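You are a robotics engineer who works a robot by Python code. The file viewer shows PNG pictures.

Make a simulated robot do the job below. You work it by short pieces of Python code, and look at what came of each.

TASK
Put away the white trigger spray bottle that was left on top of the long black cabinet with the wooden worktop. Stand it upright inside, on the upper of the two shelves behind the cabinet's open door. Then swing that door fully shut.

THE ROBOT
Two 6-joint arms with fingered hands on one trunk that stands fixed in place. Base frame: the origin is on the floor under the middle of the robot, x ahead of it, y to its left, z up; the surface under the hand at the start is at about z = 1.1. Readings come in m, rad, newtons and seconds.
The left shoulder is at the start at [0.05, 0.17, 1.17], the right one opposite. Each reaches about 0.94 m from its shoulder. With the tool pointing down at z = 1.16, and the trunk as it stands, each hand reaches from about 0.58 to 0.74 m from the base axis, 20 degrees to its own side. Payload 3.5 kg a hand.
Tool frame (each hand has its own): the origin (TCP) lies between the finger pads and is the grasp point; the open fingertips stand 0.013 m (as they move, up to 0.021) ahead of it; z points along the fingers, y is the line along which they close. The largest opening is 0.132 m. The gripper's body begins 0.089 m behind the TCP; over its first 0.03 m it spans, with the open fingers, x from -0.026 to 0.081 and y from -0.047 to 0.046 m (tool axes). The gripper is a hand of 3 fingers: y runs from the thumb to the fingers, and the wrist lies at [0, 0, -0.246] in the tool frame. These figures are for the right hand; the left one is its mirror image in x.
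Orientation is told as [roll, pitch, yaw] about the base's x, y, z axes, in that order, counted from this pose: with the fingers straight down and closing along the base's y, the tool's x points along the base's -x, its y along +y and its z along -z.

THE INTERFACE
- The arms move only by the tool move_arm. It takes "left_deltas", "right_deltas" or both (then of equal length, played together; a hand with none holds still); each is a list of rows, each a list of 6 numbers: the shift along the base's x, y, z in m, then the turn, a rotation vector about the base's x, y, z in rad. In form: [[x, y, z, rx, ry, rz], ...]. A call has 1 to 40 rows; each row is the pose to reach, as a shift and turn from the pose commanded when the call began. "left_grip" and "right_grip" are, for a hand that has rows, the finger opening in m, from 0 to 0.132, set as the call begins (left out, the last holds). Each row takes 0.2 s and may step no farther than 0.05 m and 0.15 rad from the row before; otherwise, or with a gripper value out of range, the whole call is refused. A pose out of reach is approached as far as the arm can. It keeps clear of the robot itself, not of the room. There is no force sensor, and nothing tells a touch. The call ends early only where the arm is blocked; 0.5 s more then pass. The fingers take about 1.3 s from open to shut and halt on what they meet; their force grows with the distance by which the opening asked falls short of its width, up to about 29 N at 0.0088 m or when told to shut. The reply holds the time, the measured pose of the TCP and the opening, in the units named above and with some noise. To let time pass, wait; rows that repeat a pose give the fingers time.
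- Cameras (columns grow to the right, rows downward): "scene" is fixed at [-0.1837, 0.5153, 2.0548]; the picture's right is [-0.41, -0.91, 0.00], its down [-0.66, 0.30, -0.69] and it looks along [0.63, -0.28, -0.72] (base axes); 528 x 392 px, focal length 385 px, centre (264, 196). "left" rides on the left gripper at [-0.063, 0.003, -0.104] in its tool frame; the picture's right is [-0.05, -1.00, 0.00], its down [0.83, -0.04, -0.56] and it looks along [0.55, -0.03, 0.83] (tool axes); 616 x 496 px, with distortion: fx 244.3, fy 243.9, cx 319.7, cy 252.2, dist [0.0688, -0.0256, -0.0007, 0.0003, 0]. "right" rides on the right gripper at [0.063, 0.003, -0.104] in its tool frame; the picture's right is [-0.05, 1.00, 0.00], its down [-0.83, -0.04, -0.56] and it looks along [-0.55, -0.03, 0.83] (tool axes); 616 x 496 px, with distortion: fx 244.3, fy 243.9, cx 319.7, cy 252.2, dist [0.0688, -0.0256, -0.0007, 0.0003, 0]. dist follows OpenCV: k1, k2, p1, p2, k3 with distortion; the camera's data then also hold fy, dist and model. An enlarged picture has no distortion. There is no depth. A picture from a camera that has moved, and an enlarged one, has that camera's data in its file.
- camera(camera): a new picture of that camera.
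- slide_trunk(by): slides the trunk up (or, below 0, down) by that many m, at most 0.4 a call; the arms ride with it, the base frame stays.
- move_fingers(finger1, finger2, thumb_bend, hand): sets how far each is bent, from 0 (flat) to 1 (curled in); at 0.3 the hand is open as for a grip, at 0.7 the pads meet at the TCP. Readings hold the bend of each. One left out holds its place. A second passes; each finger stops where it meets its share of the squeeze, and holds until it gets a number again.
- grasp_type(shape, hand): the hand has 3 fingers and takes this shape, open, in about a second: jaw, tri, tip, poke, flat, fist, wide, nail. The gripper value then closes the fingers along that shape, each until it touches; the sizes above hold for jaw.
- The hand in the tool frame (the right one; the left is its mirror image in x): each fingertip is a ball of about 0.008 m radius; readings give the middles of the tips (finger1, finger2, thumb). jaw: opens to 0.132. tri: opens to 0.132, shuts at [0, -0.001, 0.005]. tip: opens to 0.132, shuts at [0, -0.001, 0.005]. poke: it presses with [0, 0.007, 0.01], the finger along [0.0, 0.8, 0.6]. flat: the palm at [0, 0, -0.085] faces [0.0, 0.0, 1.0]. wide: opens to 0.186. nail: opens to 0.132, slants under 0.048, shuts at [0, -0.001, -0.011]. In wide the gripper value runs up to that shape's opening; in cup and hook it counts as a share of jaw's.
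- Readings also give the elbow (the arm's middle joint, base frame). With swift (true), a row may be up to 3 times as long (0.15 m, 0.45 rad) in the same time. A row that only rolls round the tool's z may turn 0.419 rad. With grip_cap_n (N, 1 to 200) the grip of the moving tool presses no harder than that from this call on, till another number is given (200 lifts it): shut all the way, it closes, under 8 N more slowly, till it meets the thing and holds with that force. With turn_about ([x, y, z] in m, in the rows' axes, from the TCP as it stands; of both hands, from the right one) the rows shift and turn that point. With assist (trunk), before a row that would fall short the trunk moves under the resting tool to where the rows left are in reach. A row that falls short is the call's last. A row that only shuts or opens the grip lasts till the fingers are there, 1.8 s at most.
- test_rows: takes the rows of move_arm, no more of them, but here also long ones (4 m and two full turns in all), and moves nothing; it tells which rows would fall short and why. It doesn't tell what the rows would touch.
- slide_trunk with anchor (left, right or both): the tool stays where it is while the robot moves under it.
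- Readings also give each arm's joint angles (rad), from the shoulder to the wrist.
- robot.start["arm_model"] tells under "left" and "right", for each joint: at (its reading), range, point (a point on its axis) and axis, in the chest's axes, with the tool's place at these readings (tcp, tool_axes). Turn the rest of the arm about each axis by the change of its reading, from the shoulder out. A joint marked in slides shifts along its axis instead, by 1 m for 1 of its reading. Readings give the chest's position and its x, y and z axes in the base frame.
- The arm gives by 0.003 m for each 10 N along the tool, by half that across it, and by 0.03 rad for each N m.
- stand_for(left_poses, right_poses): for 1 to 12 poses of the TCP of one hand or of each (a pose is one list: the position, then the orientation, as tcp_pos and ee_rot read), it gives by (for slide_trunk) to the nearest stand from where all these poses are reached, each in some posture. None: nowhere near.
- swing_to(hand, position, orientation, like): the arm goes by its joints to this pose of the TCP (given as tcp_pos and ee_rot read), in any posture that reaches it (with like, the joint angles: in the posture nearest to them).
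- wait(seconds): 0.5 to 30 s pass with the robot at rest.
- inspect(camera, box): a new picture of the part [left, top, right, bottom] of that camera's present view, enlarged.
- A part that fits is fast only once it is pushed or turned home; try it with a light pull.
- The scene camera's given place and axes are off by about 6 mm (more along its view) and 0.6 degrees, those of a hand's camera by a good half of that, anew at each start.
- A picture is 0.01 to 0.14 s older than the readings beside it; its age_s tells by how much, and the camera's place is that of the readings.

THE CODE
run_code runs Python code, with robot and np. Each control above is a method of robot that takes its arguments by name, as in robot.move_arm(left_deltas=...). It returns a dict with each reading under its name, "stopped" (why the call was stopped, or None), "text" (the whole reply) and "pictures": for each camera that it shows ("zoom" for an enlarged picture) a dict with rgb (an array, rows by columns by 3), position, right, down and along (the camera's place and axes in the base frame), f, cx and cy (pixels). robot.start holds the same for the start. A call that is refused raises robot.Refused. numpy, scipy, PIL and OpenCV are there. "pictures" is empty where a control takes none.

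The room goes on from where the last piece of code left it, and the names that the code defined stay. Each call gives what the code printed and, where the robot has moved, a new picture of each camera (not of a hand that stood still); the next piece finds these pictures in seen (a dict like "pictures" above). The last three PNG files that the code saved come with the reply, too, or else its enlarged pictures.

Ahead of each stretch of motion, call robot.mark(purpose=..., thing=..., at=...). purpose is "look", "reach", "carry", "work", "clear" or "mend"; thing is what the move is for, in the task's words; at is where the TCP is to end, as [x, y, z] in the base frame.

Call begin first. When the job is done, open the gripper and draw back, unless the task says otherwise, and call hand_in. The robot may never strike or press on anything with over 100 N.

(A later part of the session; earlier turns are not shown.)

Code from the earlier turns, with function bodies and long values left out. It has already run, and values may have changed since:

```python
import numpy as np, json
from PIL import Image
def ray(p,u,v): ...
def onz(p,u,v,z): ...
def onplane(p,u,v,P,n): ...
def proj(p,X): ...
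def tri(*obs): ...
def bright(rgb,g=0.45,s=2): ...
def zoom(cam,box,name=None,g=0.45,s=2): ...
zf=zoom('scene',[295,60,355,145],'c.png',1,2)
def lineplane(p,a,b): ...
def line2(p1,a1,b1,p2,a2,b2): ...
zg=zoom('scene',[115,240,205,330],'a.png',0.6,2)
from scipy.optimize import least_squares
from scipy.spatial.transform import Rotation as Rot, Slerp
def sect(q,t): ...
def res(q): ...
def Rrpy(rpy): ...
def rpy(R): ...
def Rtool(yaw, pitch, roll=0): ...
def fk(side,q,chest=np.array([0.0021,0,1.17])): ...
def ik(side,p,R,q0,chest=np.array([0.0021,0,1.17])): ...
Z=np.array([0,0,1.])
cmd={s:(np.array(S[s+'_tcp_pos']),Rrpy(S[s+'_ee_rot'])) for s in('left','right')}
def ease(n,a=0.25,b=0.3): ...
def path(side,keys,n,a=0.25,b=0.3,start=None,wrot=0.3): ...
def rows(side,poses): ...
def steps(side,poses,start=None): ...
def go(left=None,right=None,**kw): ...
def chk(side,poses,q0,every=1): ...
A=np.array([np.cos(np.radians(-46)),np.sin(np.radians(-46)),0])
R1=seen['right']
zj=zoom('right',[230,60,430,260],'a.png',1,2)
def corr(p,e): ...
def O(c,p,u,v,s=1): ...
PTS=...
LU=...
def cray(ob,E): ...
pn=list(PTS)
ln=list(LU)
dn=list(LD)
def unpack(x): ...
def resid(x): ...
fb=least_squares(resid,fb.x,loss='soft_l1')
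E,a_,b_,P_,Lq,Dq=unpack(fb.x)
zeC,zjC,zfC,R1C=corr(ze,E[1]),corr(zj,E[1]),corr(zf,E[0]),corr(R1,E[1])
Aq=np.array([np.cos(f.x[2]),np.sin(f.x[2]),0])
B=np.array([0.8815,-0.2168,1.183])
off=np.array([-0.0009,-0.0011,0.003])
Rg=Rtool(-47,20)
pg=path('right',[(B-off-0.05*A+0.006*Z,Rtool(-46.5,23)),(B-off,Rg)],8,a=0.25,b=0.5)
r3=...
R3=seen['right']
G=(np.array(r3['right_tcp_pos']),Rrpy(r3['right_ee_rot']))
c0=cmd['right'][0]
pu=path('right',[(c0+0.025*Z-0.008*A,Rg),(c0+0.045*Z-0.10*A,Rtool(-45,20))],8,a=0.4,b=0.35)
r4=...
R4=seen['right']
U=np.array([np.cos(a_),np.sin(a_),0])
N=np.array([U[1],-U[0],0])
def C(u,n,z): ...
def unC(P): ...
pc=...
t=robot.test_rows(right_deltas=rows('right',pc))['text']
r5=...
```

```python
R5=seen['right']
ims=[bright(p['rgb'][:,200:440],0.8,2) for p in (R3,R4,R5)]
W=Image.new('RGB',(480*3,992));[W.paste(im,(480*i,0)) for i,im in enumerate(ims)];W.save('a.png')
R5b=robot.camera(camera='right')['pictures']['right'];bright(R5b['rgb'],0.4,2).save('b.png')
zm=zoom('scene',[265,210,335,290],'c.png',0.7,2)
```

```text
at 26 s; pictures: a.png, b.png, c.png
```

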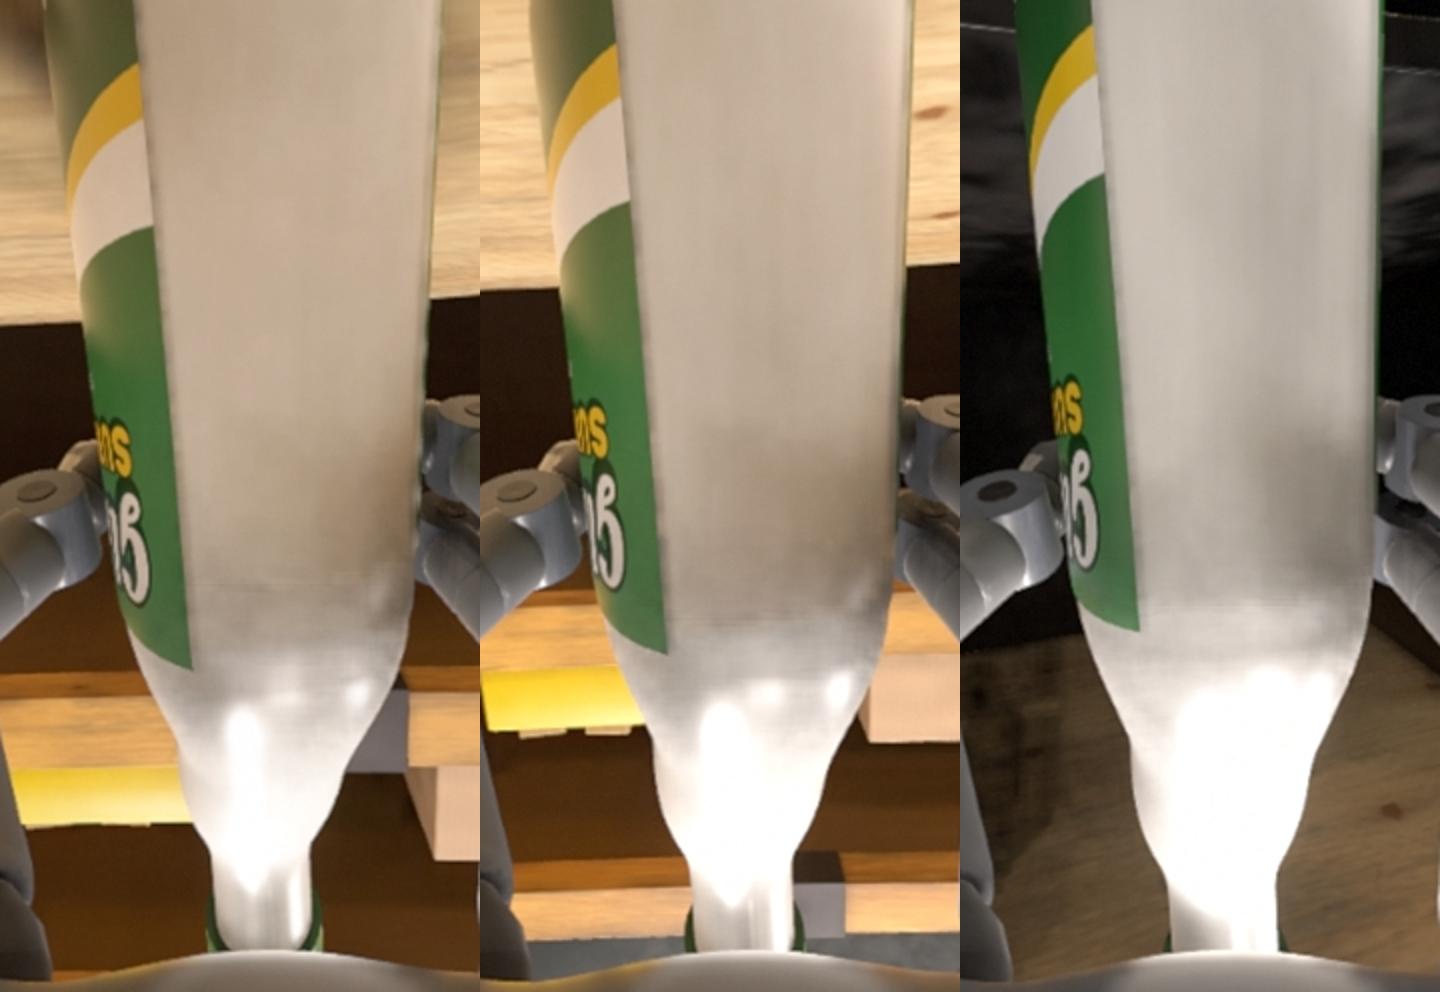

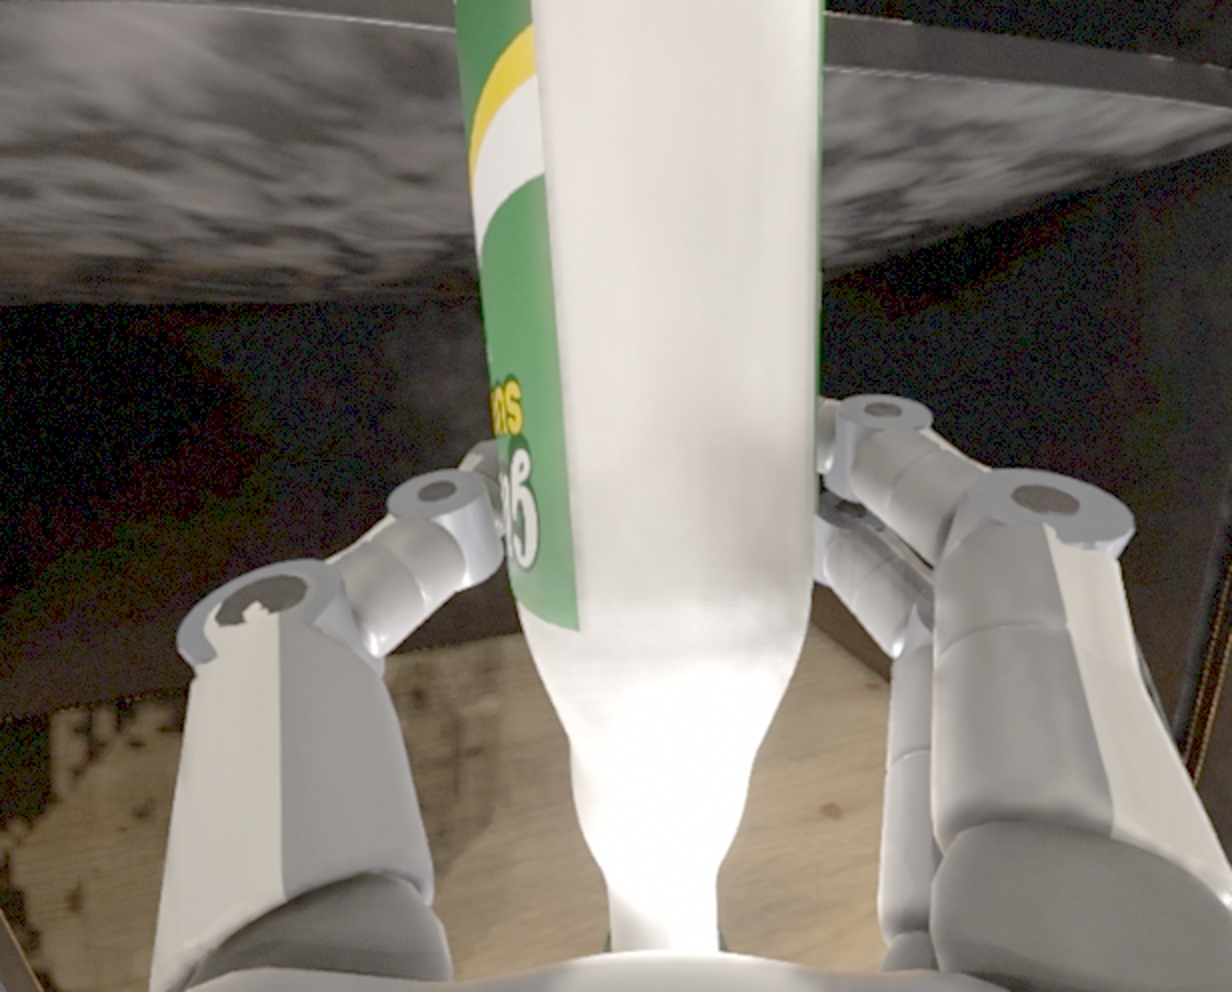

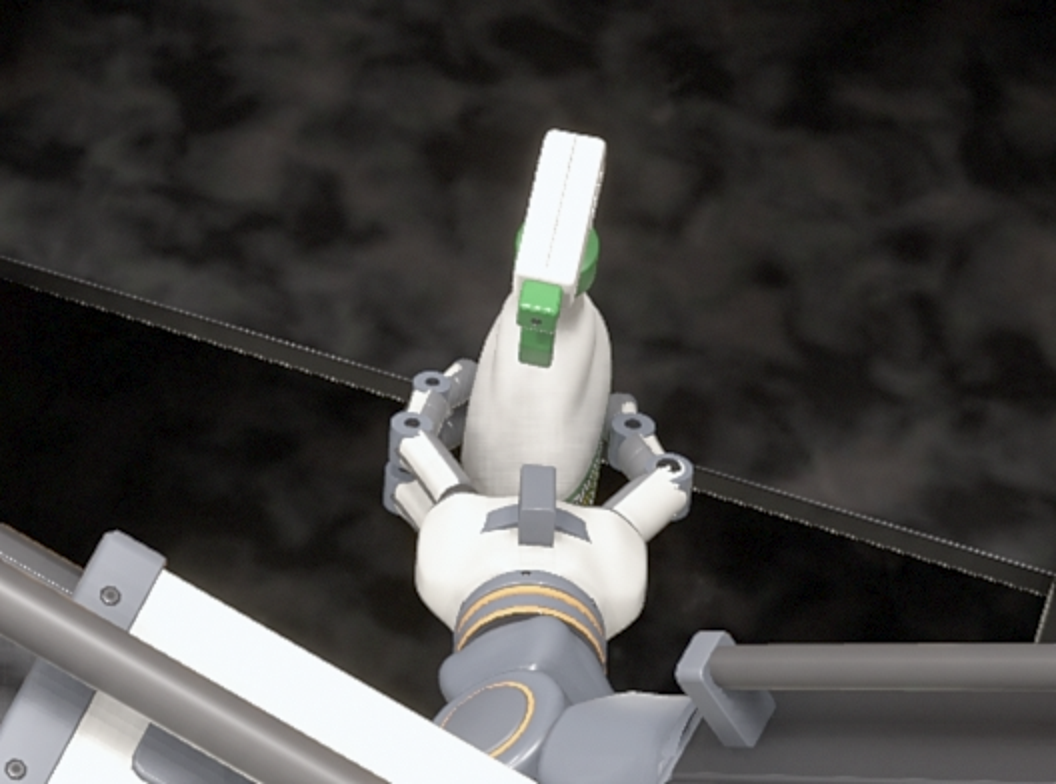

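```python
LU['shelf']+=[O('r',R5b,452,30,2),O('r',R5b,250,11,2),O('r',R5b,828,66,2),O('r',R5b,1000,82,2),O('r',R5b,1200,104,2),O('s',zm,0,257,2),O('s',zm,405,377,2),O('s',zm,1050,573,2)]
PTS['kA']=[O('r',zj,1018,319,2),O('r',zj,1018,319,2)]
xx=fb.x.copy();fb=least_squares(resid,xx,loss='soft_l1');E,a2,b_,P_,Lq,Dq=unpack(fb.x)
print(E,np.degrees([a2,b_]));print(dict(zip(pn,P_)));print(dict(zip(ln,Lq)),dict(zip(dn,Dq)),abs(fb.fun).max())
zjC=corr(zj,E[1]);R3C=corr(R3,E[1]);R4C=corr(R4,E[1]);R5C=corr(R5b,E[1]);zmC=corr(zm,E[0]);zfC=corr(zf,E[0])
TL=P_[0]
M=[TL]+[np.r_[TL[:2],onplane(zjC,u/2,v/2,TL,Aq)[2]] for u,v in[(498,379),(495,307),(493,272)]]
M=np.array(M);noz=tri((zfC,485/2,211/2),(corr(R1,E[1]),344,438))[0];print(M,noz)
def fitb(pC,obs,hand,nz=None,base=None):
    hp,hR=hand
    def X(x,P):  # world point of a bottle point, with a small motion x about the grasp point
        return hp+hR@G[1].T@(Rot.from_rotvec(x[3:]).apply(P-G[0])+x[:3])
    def r(x):
        out=[]
        for i,(P,o) in enumerate(zip(M,obs)): out+=list((proj(pC,X(x,P))-np.array(o)-(0 if base is None else base[i]))/0.7)
        if nz is not None: out+=list((proj(nz[0],X(x,noz))-np.array(nz[1]))/8)
        out+=list(x[:3]/0.002)+list(x[3:]/0.1)
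        return np.array(out)
    s=least_squares(r,np.zeros(6));x=s.x
    print('shift',x[:3],'rot deg',np.degrees(x[3:]),'res',s.fun.round(1));return x,X
o3=np.array([(296,334.5),(277,113),(271.5,59),(269,31)])
base=np.array([proj(R3C,P) for P in M])-o3;print(base)
x3,_=fitb(R3C,o3,G)
o4=np.array([(667-480,654),(631-480,202),(622-480,96),(617-480,42)])/2+[200,0]
x4,_=fitb(R4C,o4,(np.array(r4['right_tcp_pos']),Rrpy(r4['right_ee_rot'])),base=base)
o5=np.array([(579,630),(544,174),(537,74),(533,25)])/2
H5=(np.array(r5['right_tcp_pos']),Rrpy(r5['right_ee_rot']))
x5a,_=fitb(R5C,o5,H5,base=base)
x5,X5=fitb(R5C,o5,H5,nz=(zmC,(536/2,321/2)),base=base)
x5b,_=fitb(R5C,o5,H5,nz=(zmC,(536/2,321/2)))
```

```text
[[ 0.0017 -0.0006 -0.0036  0.0048 -0.0019  0.0046]
 [-0.0003  0.0002  0.0035 -0.0006 -0.002   0.0066]
 [-0.0003  0.0002 -0.0011 -0.0021  0.002   0.0004]] [ 44.6379 -45.0627]
{'TL': array([ 0.8406, -0.1837,  1.1985]), 'BL': array([ 0.8406, -0.1837,  1.1112]), 'Y': array([ 0.8403, -0.1834,  1.1291]), 'kA': array([ 0.971 , -0.1721,  1.1009]), 'kB': array([ 0.7816, -0.3237,  1.1009]), 'hN': array([ 0.4867, -0.26  ,  0.9015]), 'dbi': array([0.9416, 0.1916, 0.0997])}
{'shelf': array([0.551 , 0.5742]), 'wlow': array([0.4966, 1.0638]), 'wup': array([0.4963, 1.0996]), 'wback': array([1.1119, 1.1008]), 'bot': array([0.5525, 0.0836])} {'dti': array([0.8004, 1.0617]), 'dto': array([0.8157, 1.0618])} 1.6415376863539861
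[[ 0.8406 -0.1837  1.1985]
 [ 0.8406 -0.1837  1.1416]
 [ 0.8406 -0.1837  1.1315]
 [ 0.8406 -0.1837  1.1266]] [ 0.8479 -0.1673  1.3583]
[[ 5.3296 -0.0376]
 [ 6.3397  4.7016]
 [ 7.306   6.6467]
 [ 7.4446  7.3691]]
shift [-0.0011  0.0007 -0.0009] rot deg [0.2451 0.0714 1.0654] res [ 0.1 -0.  -0.5 -0.1  0.3  0.2  0.1 -0.1 -0.5  0.3 -0.4  0.   0.   0.2]
shift [ 0.0015 -0.001   0.0005] rot deg [-1.657  -1.816  -1.0484] res [-0.1  0.1  0.4 -0.  -0.4  0.   0.1 -0.   0.7 -0.5  0.2 -0.3 -0.3 -0.2]
shift [ 0.0004 -0.0002 -0.0004] rot deg [-4.8912 -4.5626 -0.5376] res [-0.2  0.   1.  -0.1 -0.5  0.3 -0.3 -0.2  0.2 -0.1 -0.2 -0.9 -0.8 -0.1]
shift [ 0.0004 -0.0003 -0.0004] rot deg [-4.8244 -4.5188 -0.5614] res [-0.2  0.   1.  -0.  -0.5  0.3 -0.3 -0.2 -0.   0.2  0.2 -0.1 -0.2 -0.8
 -0.8 -0.1]
shift [-0.0005  0.0003 -0.0015] rot deg [-4.4073 -4.074   0.4879] res [-0.1  0.   0.4 -0.1 -0.2  0.5 -0.1 -0.3  0.2  0.2 -0.3  0.1 -0.8 -0.8
 -0.7  0.1]
at 26 s; pictures: none, as the robot has not moved
```

```python
def upright(x,hand):
    up=hand[1]@G[1].T@Rot.from_rotvec(x[3:]).apply(Z)
    ax=np.cross(up,Z);ang=np.arcsin(np.linalg.norm(ax));print('tilt deg',np.degrees(ang),'up',up)
    return Rot.from_rotvec(ax/np.linalg.norm(ax)*ang).as_matrix()
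Q=upright(x5,H5);Rp=Q@cmd['right'][1];print(np.degrees(rpy(Rp)))
off=np.array([-0.001,-0.001,0.0026])
pi_=path('right',[(C(0.425,0.56,0.70)-off,Rp),(C(0.413,0.66,0.685)-off,Rp),(C(0.41,0.685,0.668)-off,Rp)],13,a=0.25,b=0.35)
print(steps('right',pi_));t=robot.test_rows(right_deltas=rows('right',pi_+[(pi_[-1][0]-0.02*Z,Rp)]))['text'];print(t)
if 'every row is in reach' in t:
    robot.mark(purpose='carry',thing='white trigger spray bottle',at=[float(v) for v in pi_[-1][0]])
    r6=go(right=pi_)
    R6=robot.camera(camera='right')['pictures']['right'];bright(R6['rgb'],0.5,2).save('b.png')
    zn=zoom('scene',[295,175,375,255],'c.png',0.6,2)
```

```text
tilt deg 6.495554064417375 up [-0.0979  0.0566  0.9936]
[  0.0075 -63.5044 -30.0069]
(np.float64(0.023881956145573112), 0.03169696731381016)
every row is in reach
right fingertips at the last pose, as now bent (base frame): [[0.788, -0.172, 0.635], [0.797, -0.179, 0.657], [0.758, -0.233, 0.646]]
t: 31.2
left_tcp_pos: [0.5786, 0.6346, 1.1253]
left_ee_rot: [0.003, -0.172, 0.724]
left_opening: 0.0
left_shape: jaw
left_bend: [0.73, 0.73, 0.7]
left_fingertips: [[-0.0118, 0.0004, 0.0042], [0.0126, 0.001, 0.0034], [0.0002, -0.0018, 0.0015]]
left_joint angles: [0.721, 1.866, 0.0, 0.269, -0.003, -1.693, 1.576]
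left_elbow: [0.4712, 0.5445, 1.3421]
right_tcp_pos: [0.7726, -0.2003, 0.6683]
right_ee_rot: [0.0, -1.109, -0.523]
right_opening: 0.0501
right_shape: jaw
right_bend: [0.56, 0.57, 0.53]
right_fingertips: [[0.0121, 0.0315, 0.0039], [-0.0115, 0.0308, 0.0046], [-0.0002, -0.0352, 0.0037]]
right_joint angles: [-0.148, 0.941, 0.0, 0.243, -1.67, -0.592, 0.459]
right_elbow: [0.4985, -0.1024, 0.8375]
right joints allow a turn about the tool's z of: [2.443, -3.491]
trunk travel left (down, up): [-0.655, 0.055]
chest position: [0.0019, 0.0012, 1.1689]
chest axes: [[1.0, 0.0, -0.0017], [0.0, 1.0, -0.0004], [0.0017, 0.0004, 1.0]]
left err [-0.0014 -0.0004  0.0003] [ 0.0005  0.0039 -0.0085]
right err [-0.0012 -0.0012  0.0029] [-0.0004 -0.0005  0.0006]
at 32 s; pictures: scene, right, b.png, c.png
```

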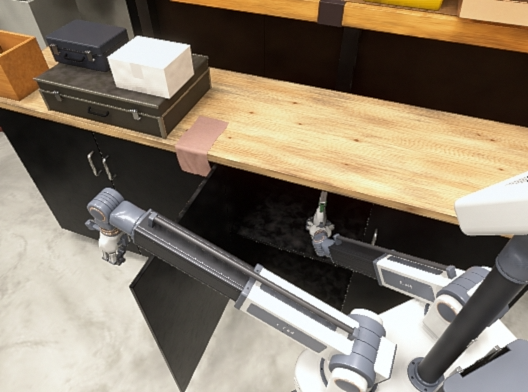

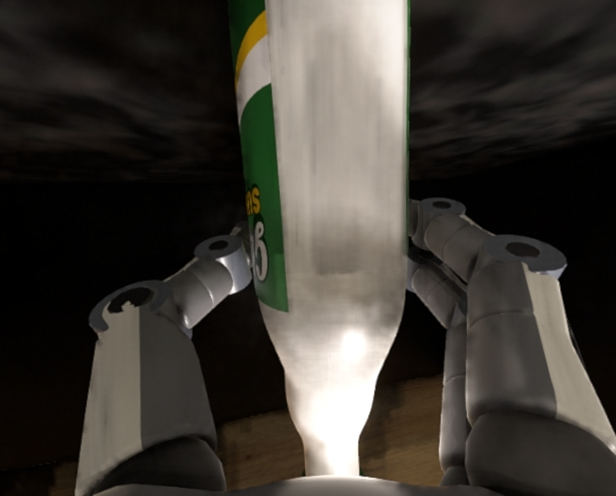

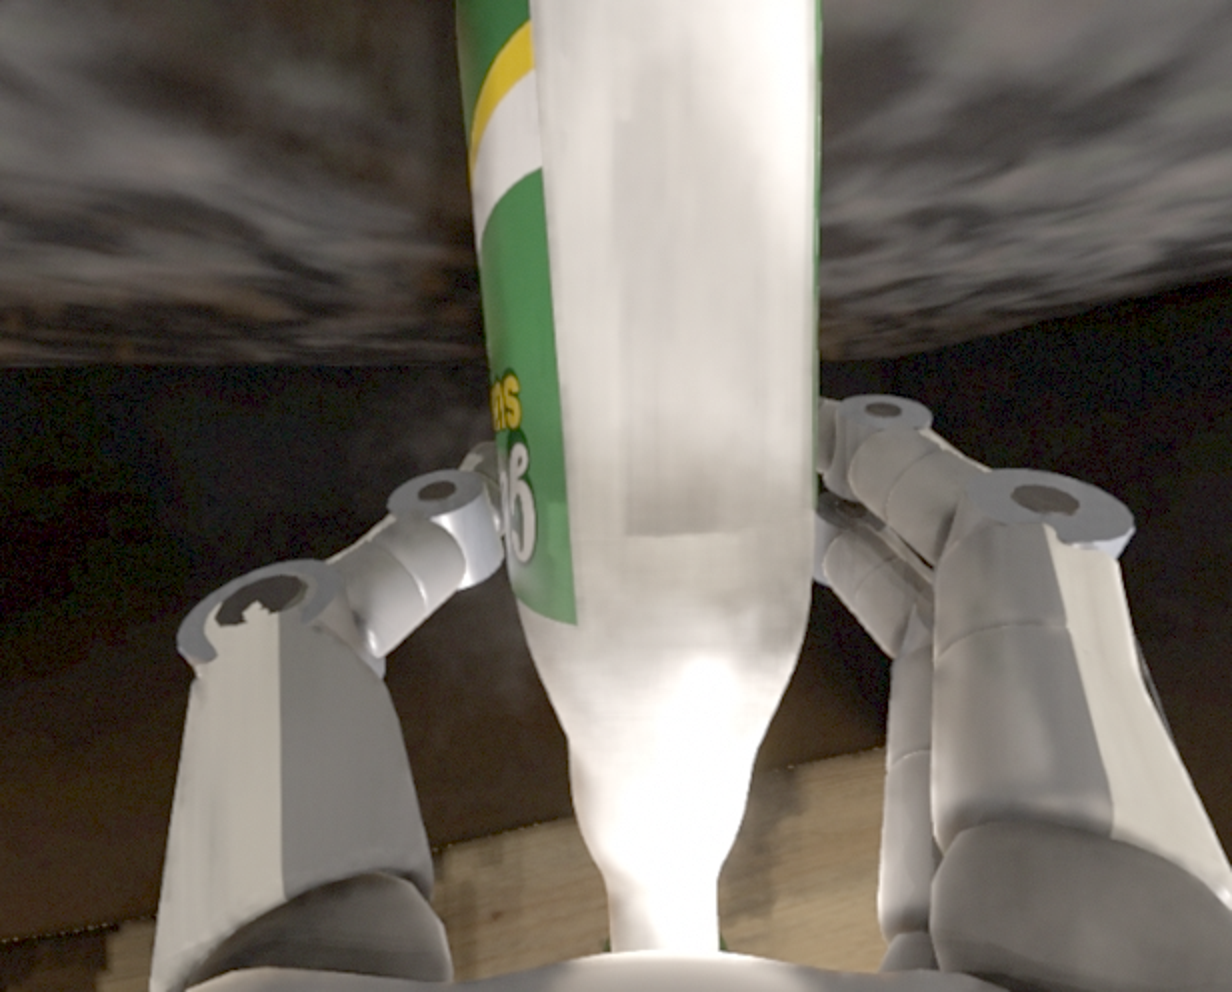

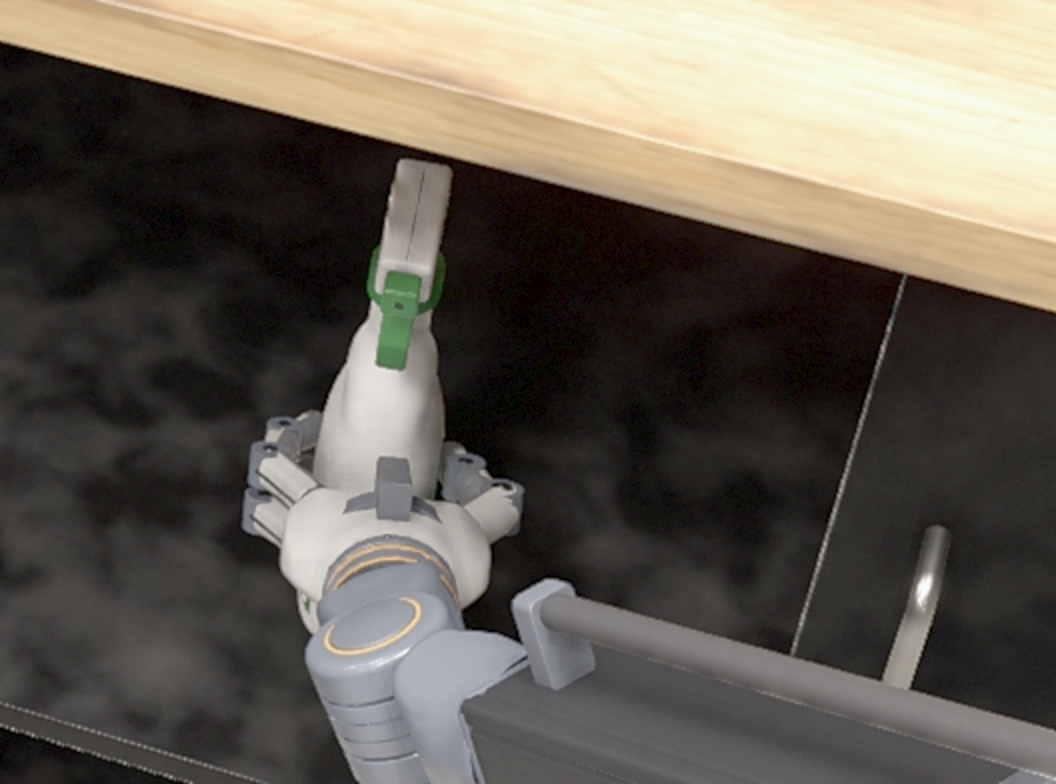

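```python
R6C=corr(R6,E[1]);znC=corr(zn,E[0]);H6=(np.array(r6['right_tcp_pos']),Rrpy(r6['right_ee_rot']))
o6=np.array([(577,624),(542,168),(535,69),(531,20)])/2
x6,X6=fitb(R6C,o6,H6,nz=(znC,(399/2,306/2)),base=base)
Q=upright(x6,H6);Rp2=Q@cmd['right'][1]
for pC,uv in((R5C,[(50,304),(400,302)]),(R6C,[(50,367),(400,364),(880,358)])):
    print([unC(onz(pC,u/2,v/2,0.574)).round(3) for u,v in uv])
print('base centre',unC(X6(x6,np.array([0.881,-0.2166,1.101]))))
dz=X6(x6,np.array([0.881,-0.2166,1.101]))[2]-0.574;print(dz)
pd_=path('right',[(cmd['right'][0]-(dz+0.003)*Z,Rp2)],5,a=0.2,b=0.6)
robot.mark(purpose='carry',thing='white trigger spray bottle',at=[float(v) for v in pd_[-1][0]])
r7=go(right=pd_)
R7=robot.camera(camera='right')['pictures']['right'];bright(R7['rgb'],0.5,2).save('b.png')
```

```text
shift [ 0.0002 -0.0003 -0.0013] rot deg [-5.1248 -4.6116  1.0689] res [-0.2  0.1  0.9 -0.1 -0.5  0.1 -0.3  0.   0.1 -0.1  0.1 -0.2 -0.7 -0.9
 -0.8  0.2]
tilt deg 0.42137451490747757 up [-0.0067  0.003   1.    ]
[array([-0.074,  1.091,  0.574]), array([0.284, 1.082, 0.574])]
[array([0.02 , 1.103, 0.574]), array([0.282, 1.092, 0.574]), array([0.817, 1.1  , 0.574])]
base centre [0.4088 0.6839 0.5858]
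0.011839063814972794
t: 33.6
left_tcp_pos: [0.5777, 0.6351, 1.1272]
left_ee_rot: [0.001, -0.172, 0.724]
left_opening: 0.0
left_shape: jaw
left_bend: [0.73, 0.73, 0.7]
left_fingertips: [[-0.0118, 0.0004, 0.0042], [0.0126, 0.001, 0.0034], [0.0002, -0.0018, 0.0015]]
left_joint angles: [0.721, 1.866, 0.0, 0.269, -0.003, -1.691, 1.576]
left_elbow: [0.477, 0.5416, 1.3407]
right_tcp_pos: [0.7719, -0.2002, 0.6619]
right_ee_rot: [-0.003, -1.111, -0.521]
right_opening: 0.0501
right_shape: jaw
right_bend: [0.56, 0.57, 0.53]
right_fingertips: [[0.0121, 0.0315, 0.0039], [-0.0122, 0.0286, 0.0054], [-0.0002, -0.0352, 0.0037]]
right_joint angles: [-0.15, 0.932, 0.0, 0.25, -1.679, -0.6, 0.471]
right_elbow: [0.4999, -0.1013, 0.8308]
right joints allow a turn about the tool's z of: [2.443, -3.491]
trunk travel left (down, up): [-0.655, 0.055]
chest position: [0.0, 0.0014, 1.1699]
chest axes: [[1.0, -0.0001, 0.0], [0.0001, 1.0, -0.0008], [0.0, 0.0008, 1.0]]
left err [-0.0023  0.0001  0.0022] [-0.001   0.0025 -0.0089]
right err [-0.0019 -0.0011  0.0113] [-0.0055 -0.0083 -0.0001]
at 34 s; pictures: scene, right, b.png
```

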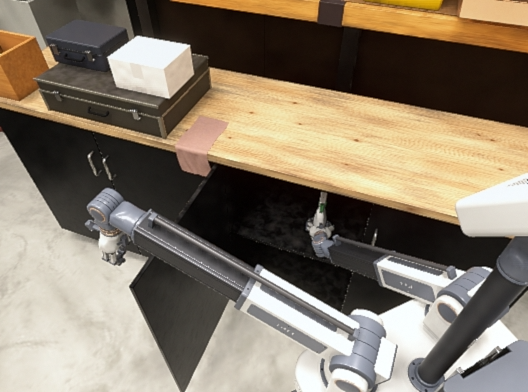

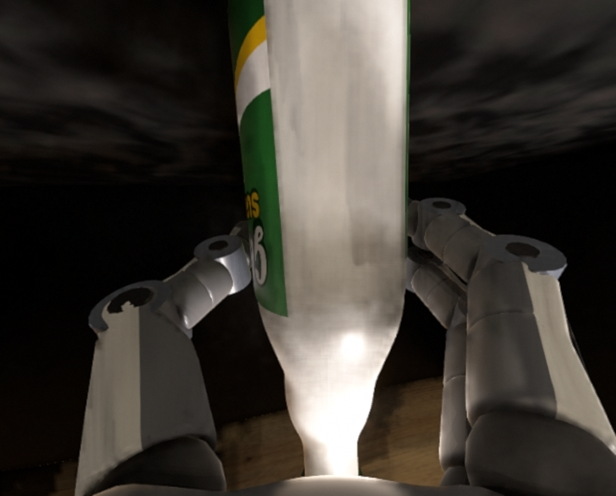

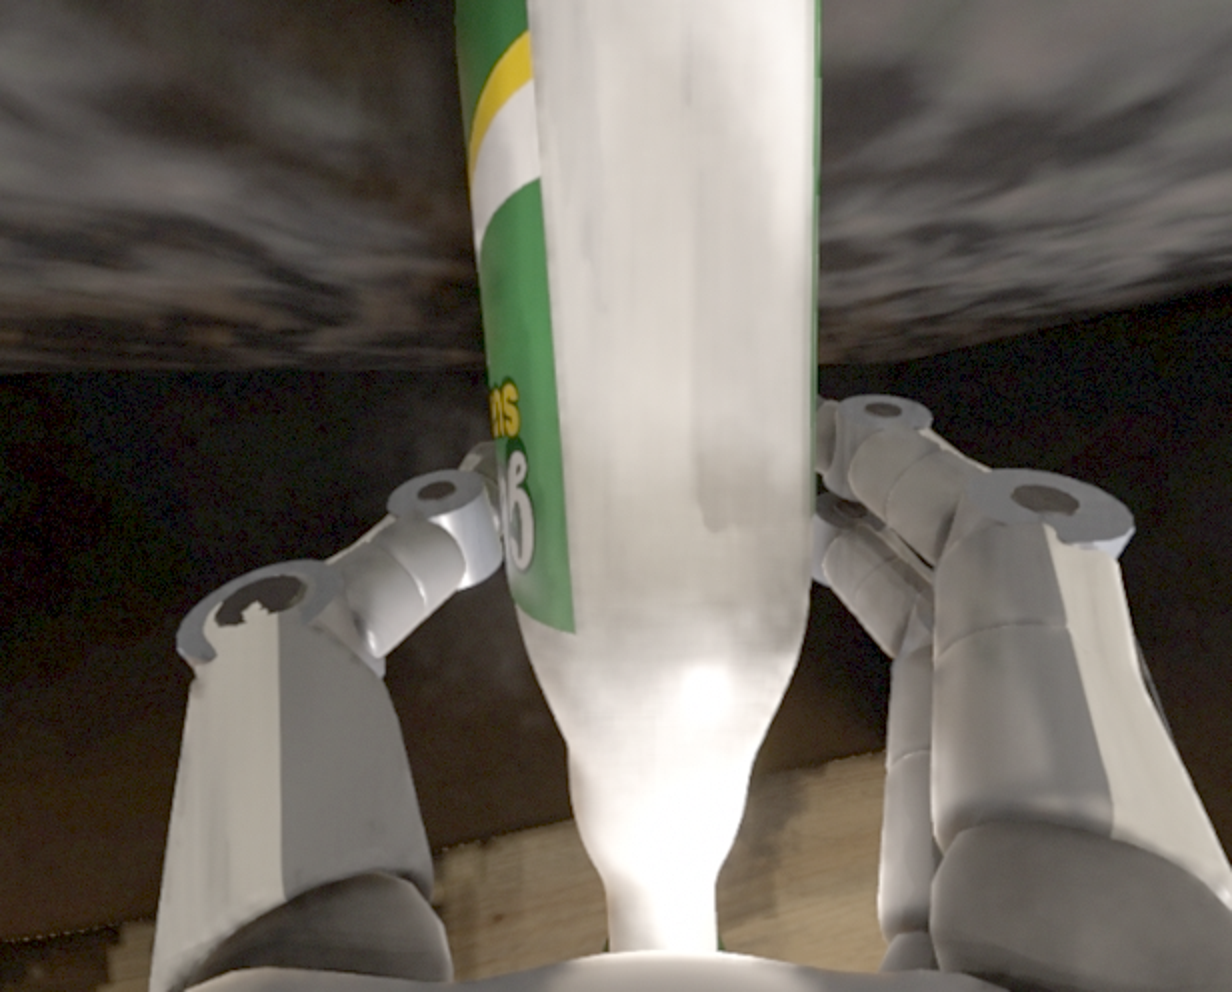

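```python
c0,Rc=cmd['right']
Aw=np.array([np.cos(np.radians(-36)),np.sin(np.radians(-36)),0])
park=np.array([0.335,-0.185,0.595])
pw=path('right',[(c0-0.09*Aw+0.018*Z,Rtool(-30,27)),(c0-0.19*Aw+0.025*Z,Rtool(-28,33)),(np.array([0.47,-0.10,0.635]),Rtool(-18,62)),(park,Rtool(-5,88))],22,a=0.25,b=0.2)
print(steps('right',pw));chk('right',pw,r7['right_joint angles'],1)
for p,R in pw: print(unC(p).round(3),unC(p-0.246*R[:,2]).round(3),unC(p+R@np.array([0,-0.075,0])).round(3),unC(p+R@np.array([0.081,0,-0.089])).round(3))
print(robot.test_rows(right_deltas=rows('right',pw))['text'])
robot.mark(purpose='clear',thing='white trigger spray bottle',at=[float(v) for v in c0])
r8=go(right=[cmd['right']],right_grip=0.11)
```

```text
(np.float64(0.029052074111892225), 0.09684066253670201)
[[ 0.768 -0.195  0.652 -0.16   0.918  0.252 -1.675 -0.602  0.479]
 [ 0.759 -0.188  0.655 -0.176  0.914  0.243 -1.669 -0.615  0.484]
 [ 0.745 -0.178  0.659 -0.2    0.908  0.231 -1.66  -0.634  0.491]
 [ 0.727 -0.165  0.664 -0.233  0.9    0.217 -1.647 -0.66   0.501]
 [ 0.704 -0.149  0.668 -0.276  0.888  0.2   -1.631 -0.695  0.516]
 [ 0.682 -0.13   0.671 -0.325  0.878  0.186 -1.6   -0.726  0.52 ]
 [ 0.662 -0.11   0.673 -0.375  0.875  0.171 -1.544 -0.746  0.5  ]
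 [ 0.638 -0.092  0.675 -0.418  0.873  0.154 -1.478 -0.751  0.469]
 [ 0.61  -0.088  0.675 -0.438  0.862  0.13  -1.419 -0.729  0.433]
 [ 0.582 -0.088  0.671 -0.436  0.85   0.105 -1.334 -0.675  0.359]
 [ 0.555 -0.09   0.663 -0.421  0.838  0.084 -1.218 -0.613  0.245]
 [ 0.53  -0.092  0.655 -0.4    0.828  0.067 -1.08  -0.557  0.098]
 [ 0.507 -0.095  0.647 -0.373  0.817  0.053 -0.916 -0.513 -0.084]
 [ 0.482 -0.098  0.639 -0.344  0.805  0.042 -0.734 -0.488 -0.293]
 [ 0.456 -0.103  0.631 -0.312  0.788  0.03  -0.554 -0.483 -0.512]
 [ 0.429 -0.113  0.623 -0.262  0.769  0.021 -0.38  -0.491 -0.745]
 [ 0.405 -0.127  0.616 -0.199  0.749  0.014 -0.23  -0.513 -0.971]
 [ 0.382 -0.143  0.609 -0.125  0.73   0.01  -0.116 -0.55  -1.177]
 [ 0.363 -0.16   0.603 -0.055  0.715  0.008 -0.048 -0.591 -1.337]
 [ 0.348 -0.172  0.599 -0.001  0.705  0.009 -0.017 -0.626 -1.442]
 [ 0.339 -0.181  0.596  0.035  0.699  0.009 -0.006 -0.651 -1.505]
 [ 0.335 -0.185  0.595  0.052  0.696  0.01  -0.002 -0.662 -1.534]]
[0.41  0.678 0.652] [0.352 0.467 0.764] [0.338 0.698 0.652] [0.379 0.566 0.62 ]
[0.408 0.667 0.655] [0.35  0.455 0.767] [0.336 0.687 0.655] [0.377 0.555 0.623]
[0.406 0.65  0.659] [0.347 0.438 0.771] [0.333 0.67  0.659] [0.375 0.538 0.627]
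[0.402 0.628 0.664] [0.344 0.416 0.775] [0.33  0.648 0.664] [0.371 0.516 0.632]
[0.397 0.6   0.668] [0.339 0.389 0.78 ] [0.325 0.62  0.668] [0.366 0.488 0.636]
[0.395 0.571 0.671] [0.336 0.361 0.785] [0.323 0.592 0.671] [0.364 0.459 0.64 ]
[0.394 0.542 0.673] [0.335 0.336 0.792] [0.322 0.563 0.673] [0.362 0.43  0.645]
[0.39  0.514 0.675] [0.329 0.312 0.802] [0.318 0.536 0.675] [0.356 0.401 0.652]
[0.373 0.491 0.675] [0.311 0.297 0.813] [0.302 0.514 0.675] [0.337 0.377 0.658]
[0.352 0.471 0.671] [0.289 0.29  0.824] [0.281 0.496 0.671] [0.313 0.358 0.663]
[0.332 0.454 0.663] [0.268 0.288 0.834] [0.262 0.48  0.663] [0.289 0.341 0.667]
[0.313 0.438 0.655] [0.251 0.29  0.841] [0.244 0.467 0.655] [0.267 0.328 0.67 ]
[0.294 0.423 0.647] [0.234 0.293 0.847] [0.226 0.454 0.647] [0.245 0.316 0.672]
[0.274 0.408 0.639] [0.219 0.297 0.851] [0.207 0.442 0.639] [0.223 0.305 0.674]
[0.252 0.393 0.631] [0.202 0.301 0.853] [0.186 0.429 0.631] [0.199 0.296 0.677]
[0.227 0.382 0.623] [0.184 0.308 0.854] [0.162 0.42  0.624] [0.172 0.29  0.679]
[0.199 0.375 0.616] [0.164 0.319 0.853] [0.137 0.416 0.617] [0.144 0.289 0.68 ]
[0.171 0.37  0.609] [0.145 0.331 0.851] [0.11  0.414 0.61 ] [0.116 0.291 0.681]
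[0.146 0.368 0.603] [0.128 0.343 0.847] [0.087 0.414 0.604] [0.091 0.295 0.681]
[0.127 0.367 0.599] [0.115 0.352 0.844] [0.069 0.414 0.599] [0.072 0.299 0.681]
[0.115 0.367 0.596] [0.107 0.358 0.842] [0.057 0.415 0.596] [0.06  0.302 0.681]
[0.109 0.367 0.595] [0.103 0.36  0.841] [0.052 0.416 0.595] [0.054 0.303 0.681]
every row is in reach
right fingertips at the last pose, as now bent (base frame): [[0.325, -0.154, 0.592], [0.349, -0.158, 0.593], [0.331, -0.222, 0.594]]
t: 38.5
left_tcp_pos: [0.5772, 0.6348, 1.1261]
left_ee_rot: [0.003, -0.172, 0.724]
left_opening: 0.0
left_shape: jaw
left_bend: [0.73, 0.73, 0.7]
left_fingertips: [[-0.0118, 0.0004, 0.0042], [0.0126, 0.001, 0.0034], [0.0002, -0.0018, 0.0015]]
left_joint angles: [0.721, 1.866, 0.0, 0.269, -0.003, -1.693, 1.576]
left_elbow: [0.4714, 0.543, 1.3458]
right_tcp_pos: [0.772, -0.1996, 0.6532]
right_ee_rot: [-0.004, -1.104, -0.521]
right_opening: 0.1095
right_shape: jaw
right_bend: [0.37, 0.37, 0.37]
right_fingertips: [[0.0115, 0.062, 0.0061], [-0.012, 0.0626, 0.0056], [-0.0002, -0.0639, 0.0031]]
right_joint angles: [-0.148, 0.927, 0.0, 0.253, -1.677, -0.593, 0.473]
right_elbow: [0.504, -0.1006, 0.8276]
right joints allow a turn about the tool's z of: [2.443, -3.491]
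trunk travel left (down, up): [-0.655, 0.055]
chest position: [0.0024, 0.0003, 1.17]
chest axes: [[1.0, 0.0, -0.001], [0.0, 1.0, -0.0006], [0.001, 0.0006, 1.0]]
left err [-0.0028 -0.0002  0.0011] [ 0.0005  0.0039 -0.0085]
right err [-0.0018 -0.0005  0.0026] [-0.0025 -0.002  -0.001 ]
at 39 s; pictures: scene, right
```

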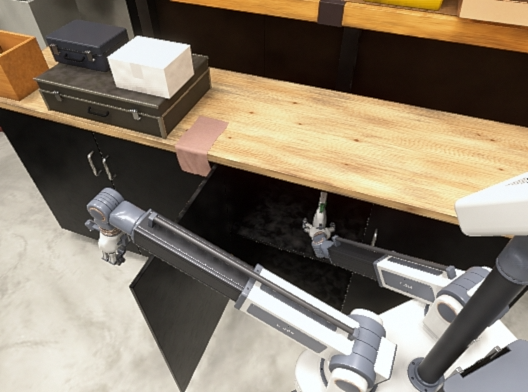

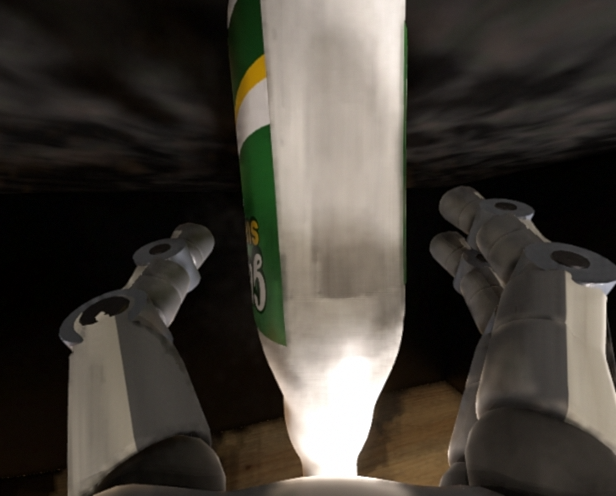

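```python
HG=np.array([0.8157,0.527])
def D(th,r,h,z):
    t=np.radians(th);return C(HG[0]-r*np.cos(t)+h*np.sin(t),HG[1]-r*np.sin(t)-h*np.cos(t),z)
print(unC(cmd['left'][0]),unC(onz(corr(zg,E[0]),258/2,408/2,1.062)))
pl2=path('left',[(D(90,0.565,0.051,1.075),Rtool(42,80)),(D(90,0.555,0.050,1.005),Rtool(42,81))],10,a=0.3,b=0.4)
pl2=[cmd['left']]*12+pl2
chk('left',pl2[12:],r8['left_joint angles'],3)
t=robot.test_rows(right_deltas=rows('right',pw),left_deltas=rows('left',pl2))['text'];print(t)
if 'every row is in reach' in t:
    robot.mark(purpose='clear',thing='white trigger spray bottle',at=[float(v) for v in park])
    r9=go(right=pw,left=pl2)
    zo=zoom('scene',[280,175,380,275],'c.png',0.6,2)
```

```text
[ 0.8588 -0.0452  1.125 ] [ 0.8141 -0.0906  1.062 ]
[[ 0.581  0.635  1.12   0.719  1.851  0.27  -0.003 -1.678  1.585]
 [ 0.59   0.635  1.077  0.71   1.789  0.266 -0.005 -1.615  1.593]
 [ 0.596  0.631  1.028  0.701  1.718  0.261 -0.006 -1.553  1.603]
 [ 0.597  0.628  1.005  0.695  1.684  0.259 -0.007 -1.528  1.608]]
every row is in reach
left fingertips at the last pose, as now bent (base frame): [[0.604, 0.638, 1.005], [0.587, 0.622, 1.001], [0.597, 0.627, 1.005]]
right fingertips at the last pose, as now bent (base frame): [[0.328, -0.123, 0.592], [0.352, -0.126, 0.593], [0.329, -0.25, 0.594]]
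t: 45.5
left_tcp_pos: [0.5967, 0.6282, 1.0058]
left_ee_rot: [-0.001, -0.162, 0.733]
left_opening: 0.0
left_shape: jaw
left_bend: [0.73, 0.73, 0.7]
left_fingertips: [[-0.0118, 0.0004, 0.0042], [0.0126, 0.001, 0.0034], [0.0002, -0.0018, 0.0015]]
left_joint angles: [0.696, 1.691, 0.0, 0.257, -0.005, -1.529, 1.606]
left_elbow: [0.4897, 0.5391, 1.2386]
right_tcp_pos: [0.3338, -0.1863, 0.5972]
right_ee_rot: [-0.003, -0.037, -0.091]
right_opening: 0.1095
right_shape: jaw
right_bend: [0.37, 0.37, 0.37]
right_fingertips: [[0.0115, 0.062, 0.0061], [-0.0118, 0.0624, 0.0058], [-0.0002, -0.0639, 0.0031]]
right_joint angles: [0.056, 0.702, 0.0, 0.005, -0.003, -0.661, -1.531]
right_elbow: [0.2604, -0.1844, 0.9204]
left joints allow a turn about the tool's z of: [4.538, -1.396]
right joints allow a turn about the tool's z of: [4.538, -1.396]
trunk travel left (down, up): [-0.655, 0.055]
chest position: [0.002, 0.0002, 1.1701]
chest axes: [[1.0, 0.0, -0.0007], [0.0, 1.0, -0.0005], [0.0007, 0.0005, 1.0]]
left err [-0.0002  0.0006  0.0008] [ 0.0026 -0.0043 -0.0002]
right err [-0.0012 -0.0013  0.0022] [-0.0032 -0.0018 -0.0038]
at 46 s; pictures: scene, right, left, c.png
```

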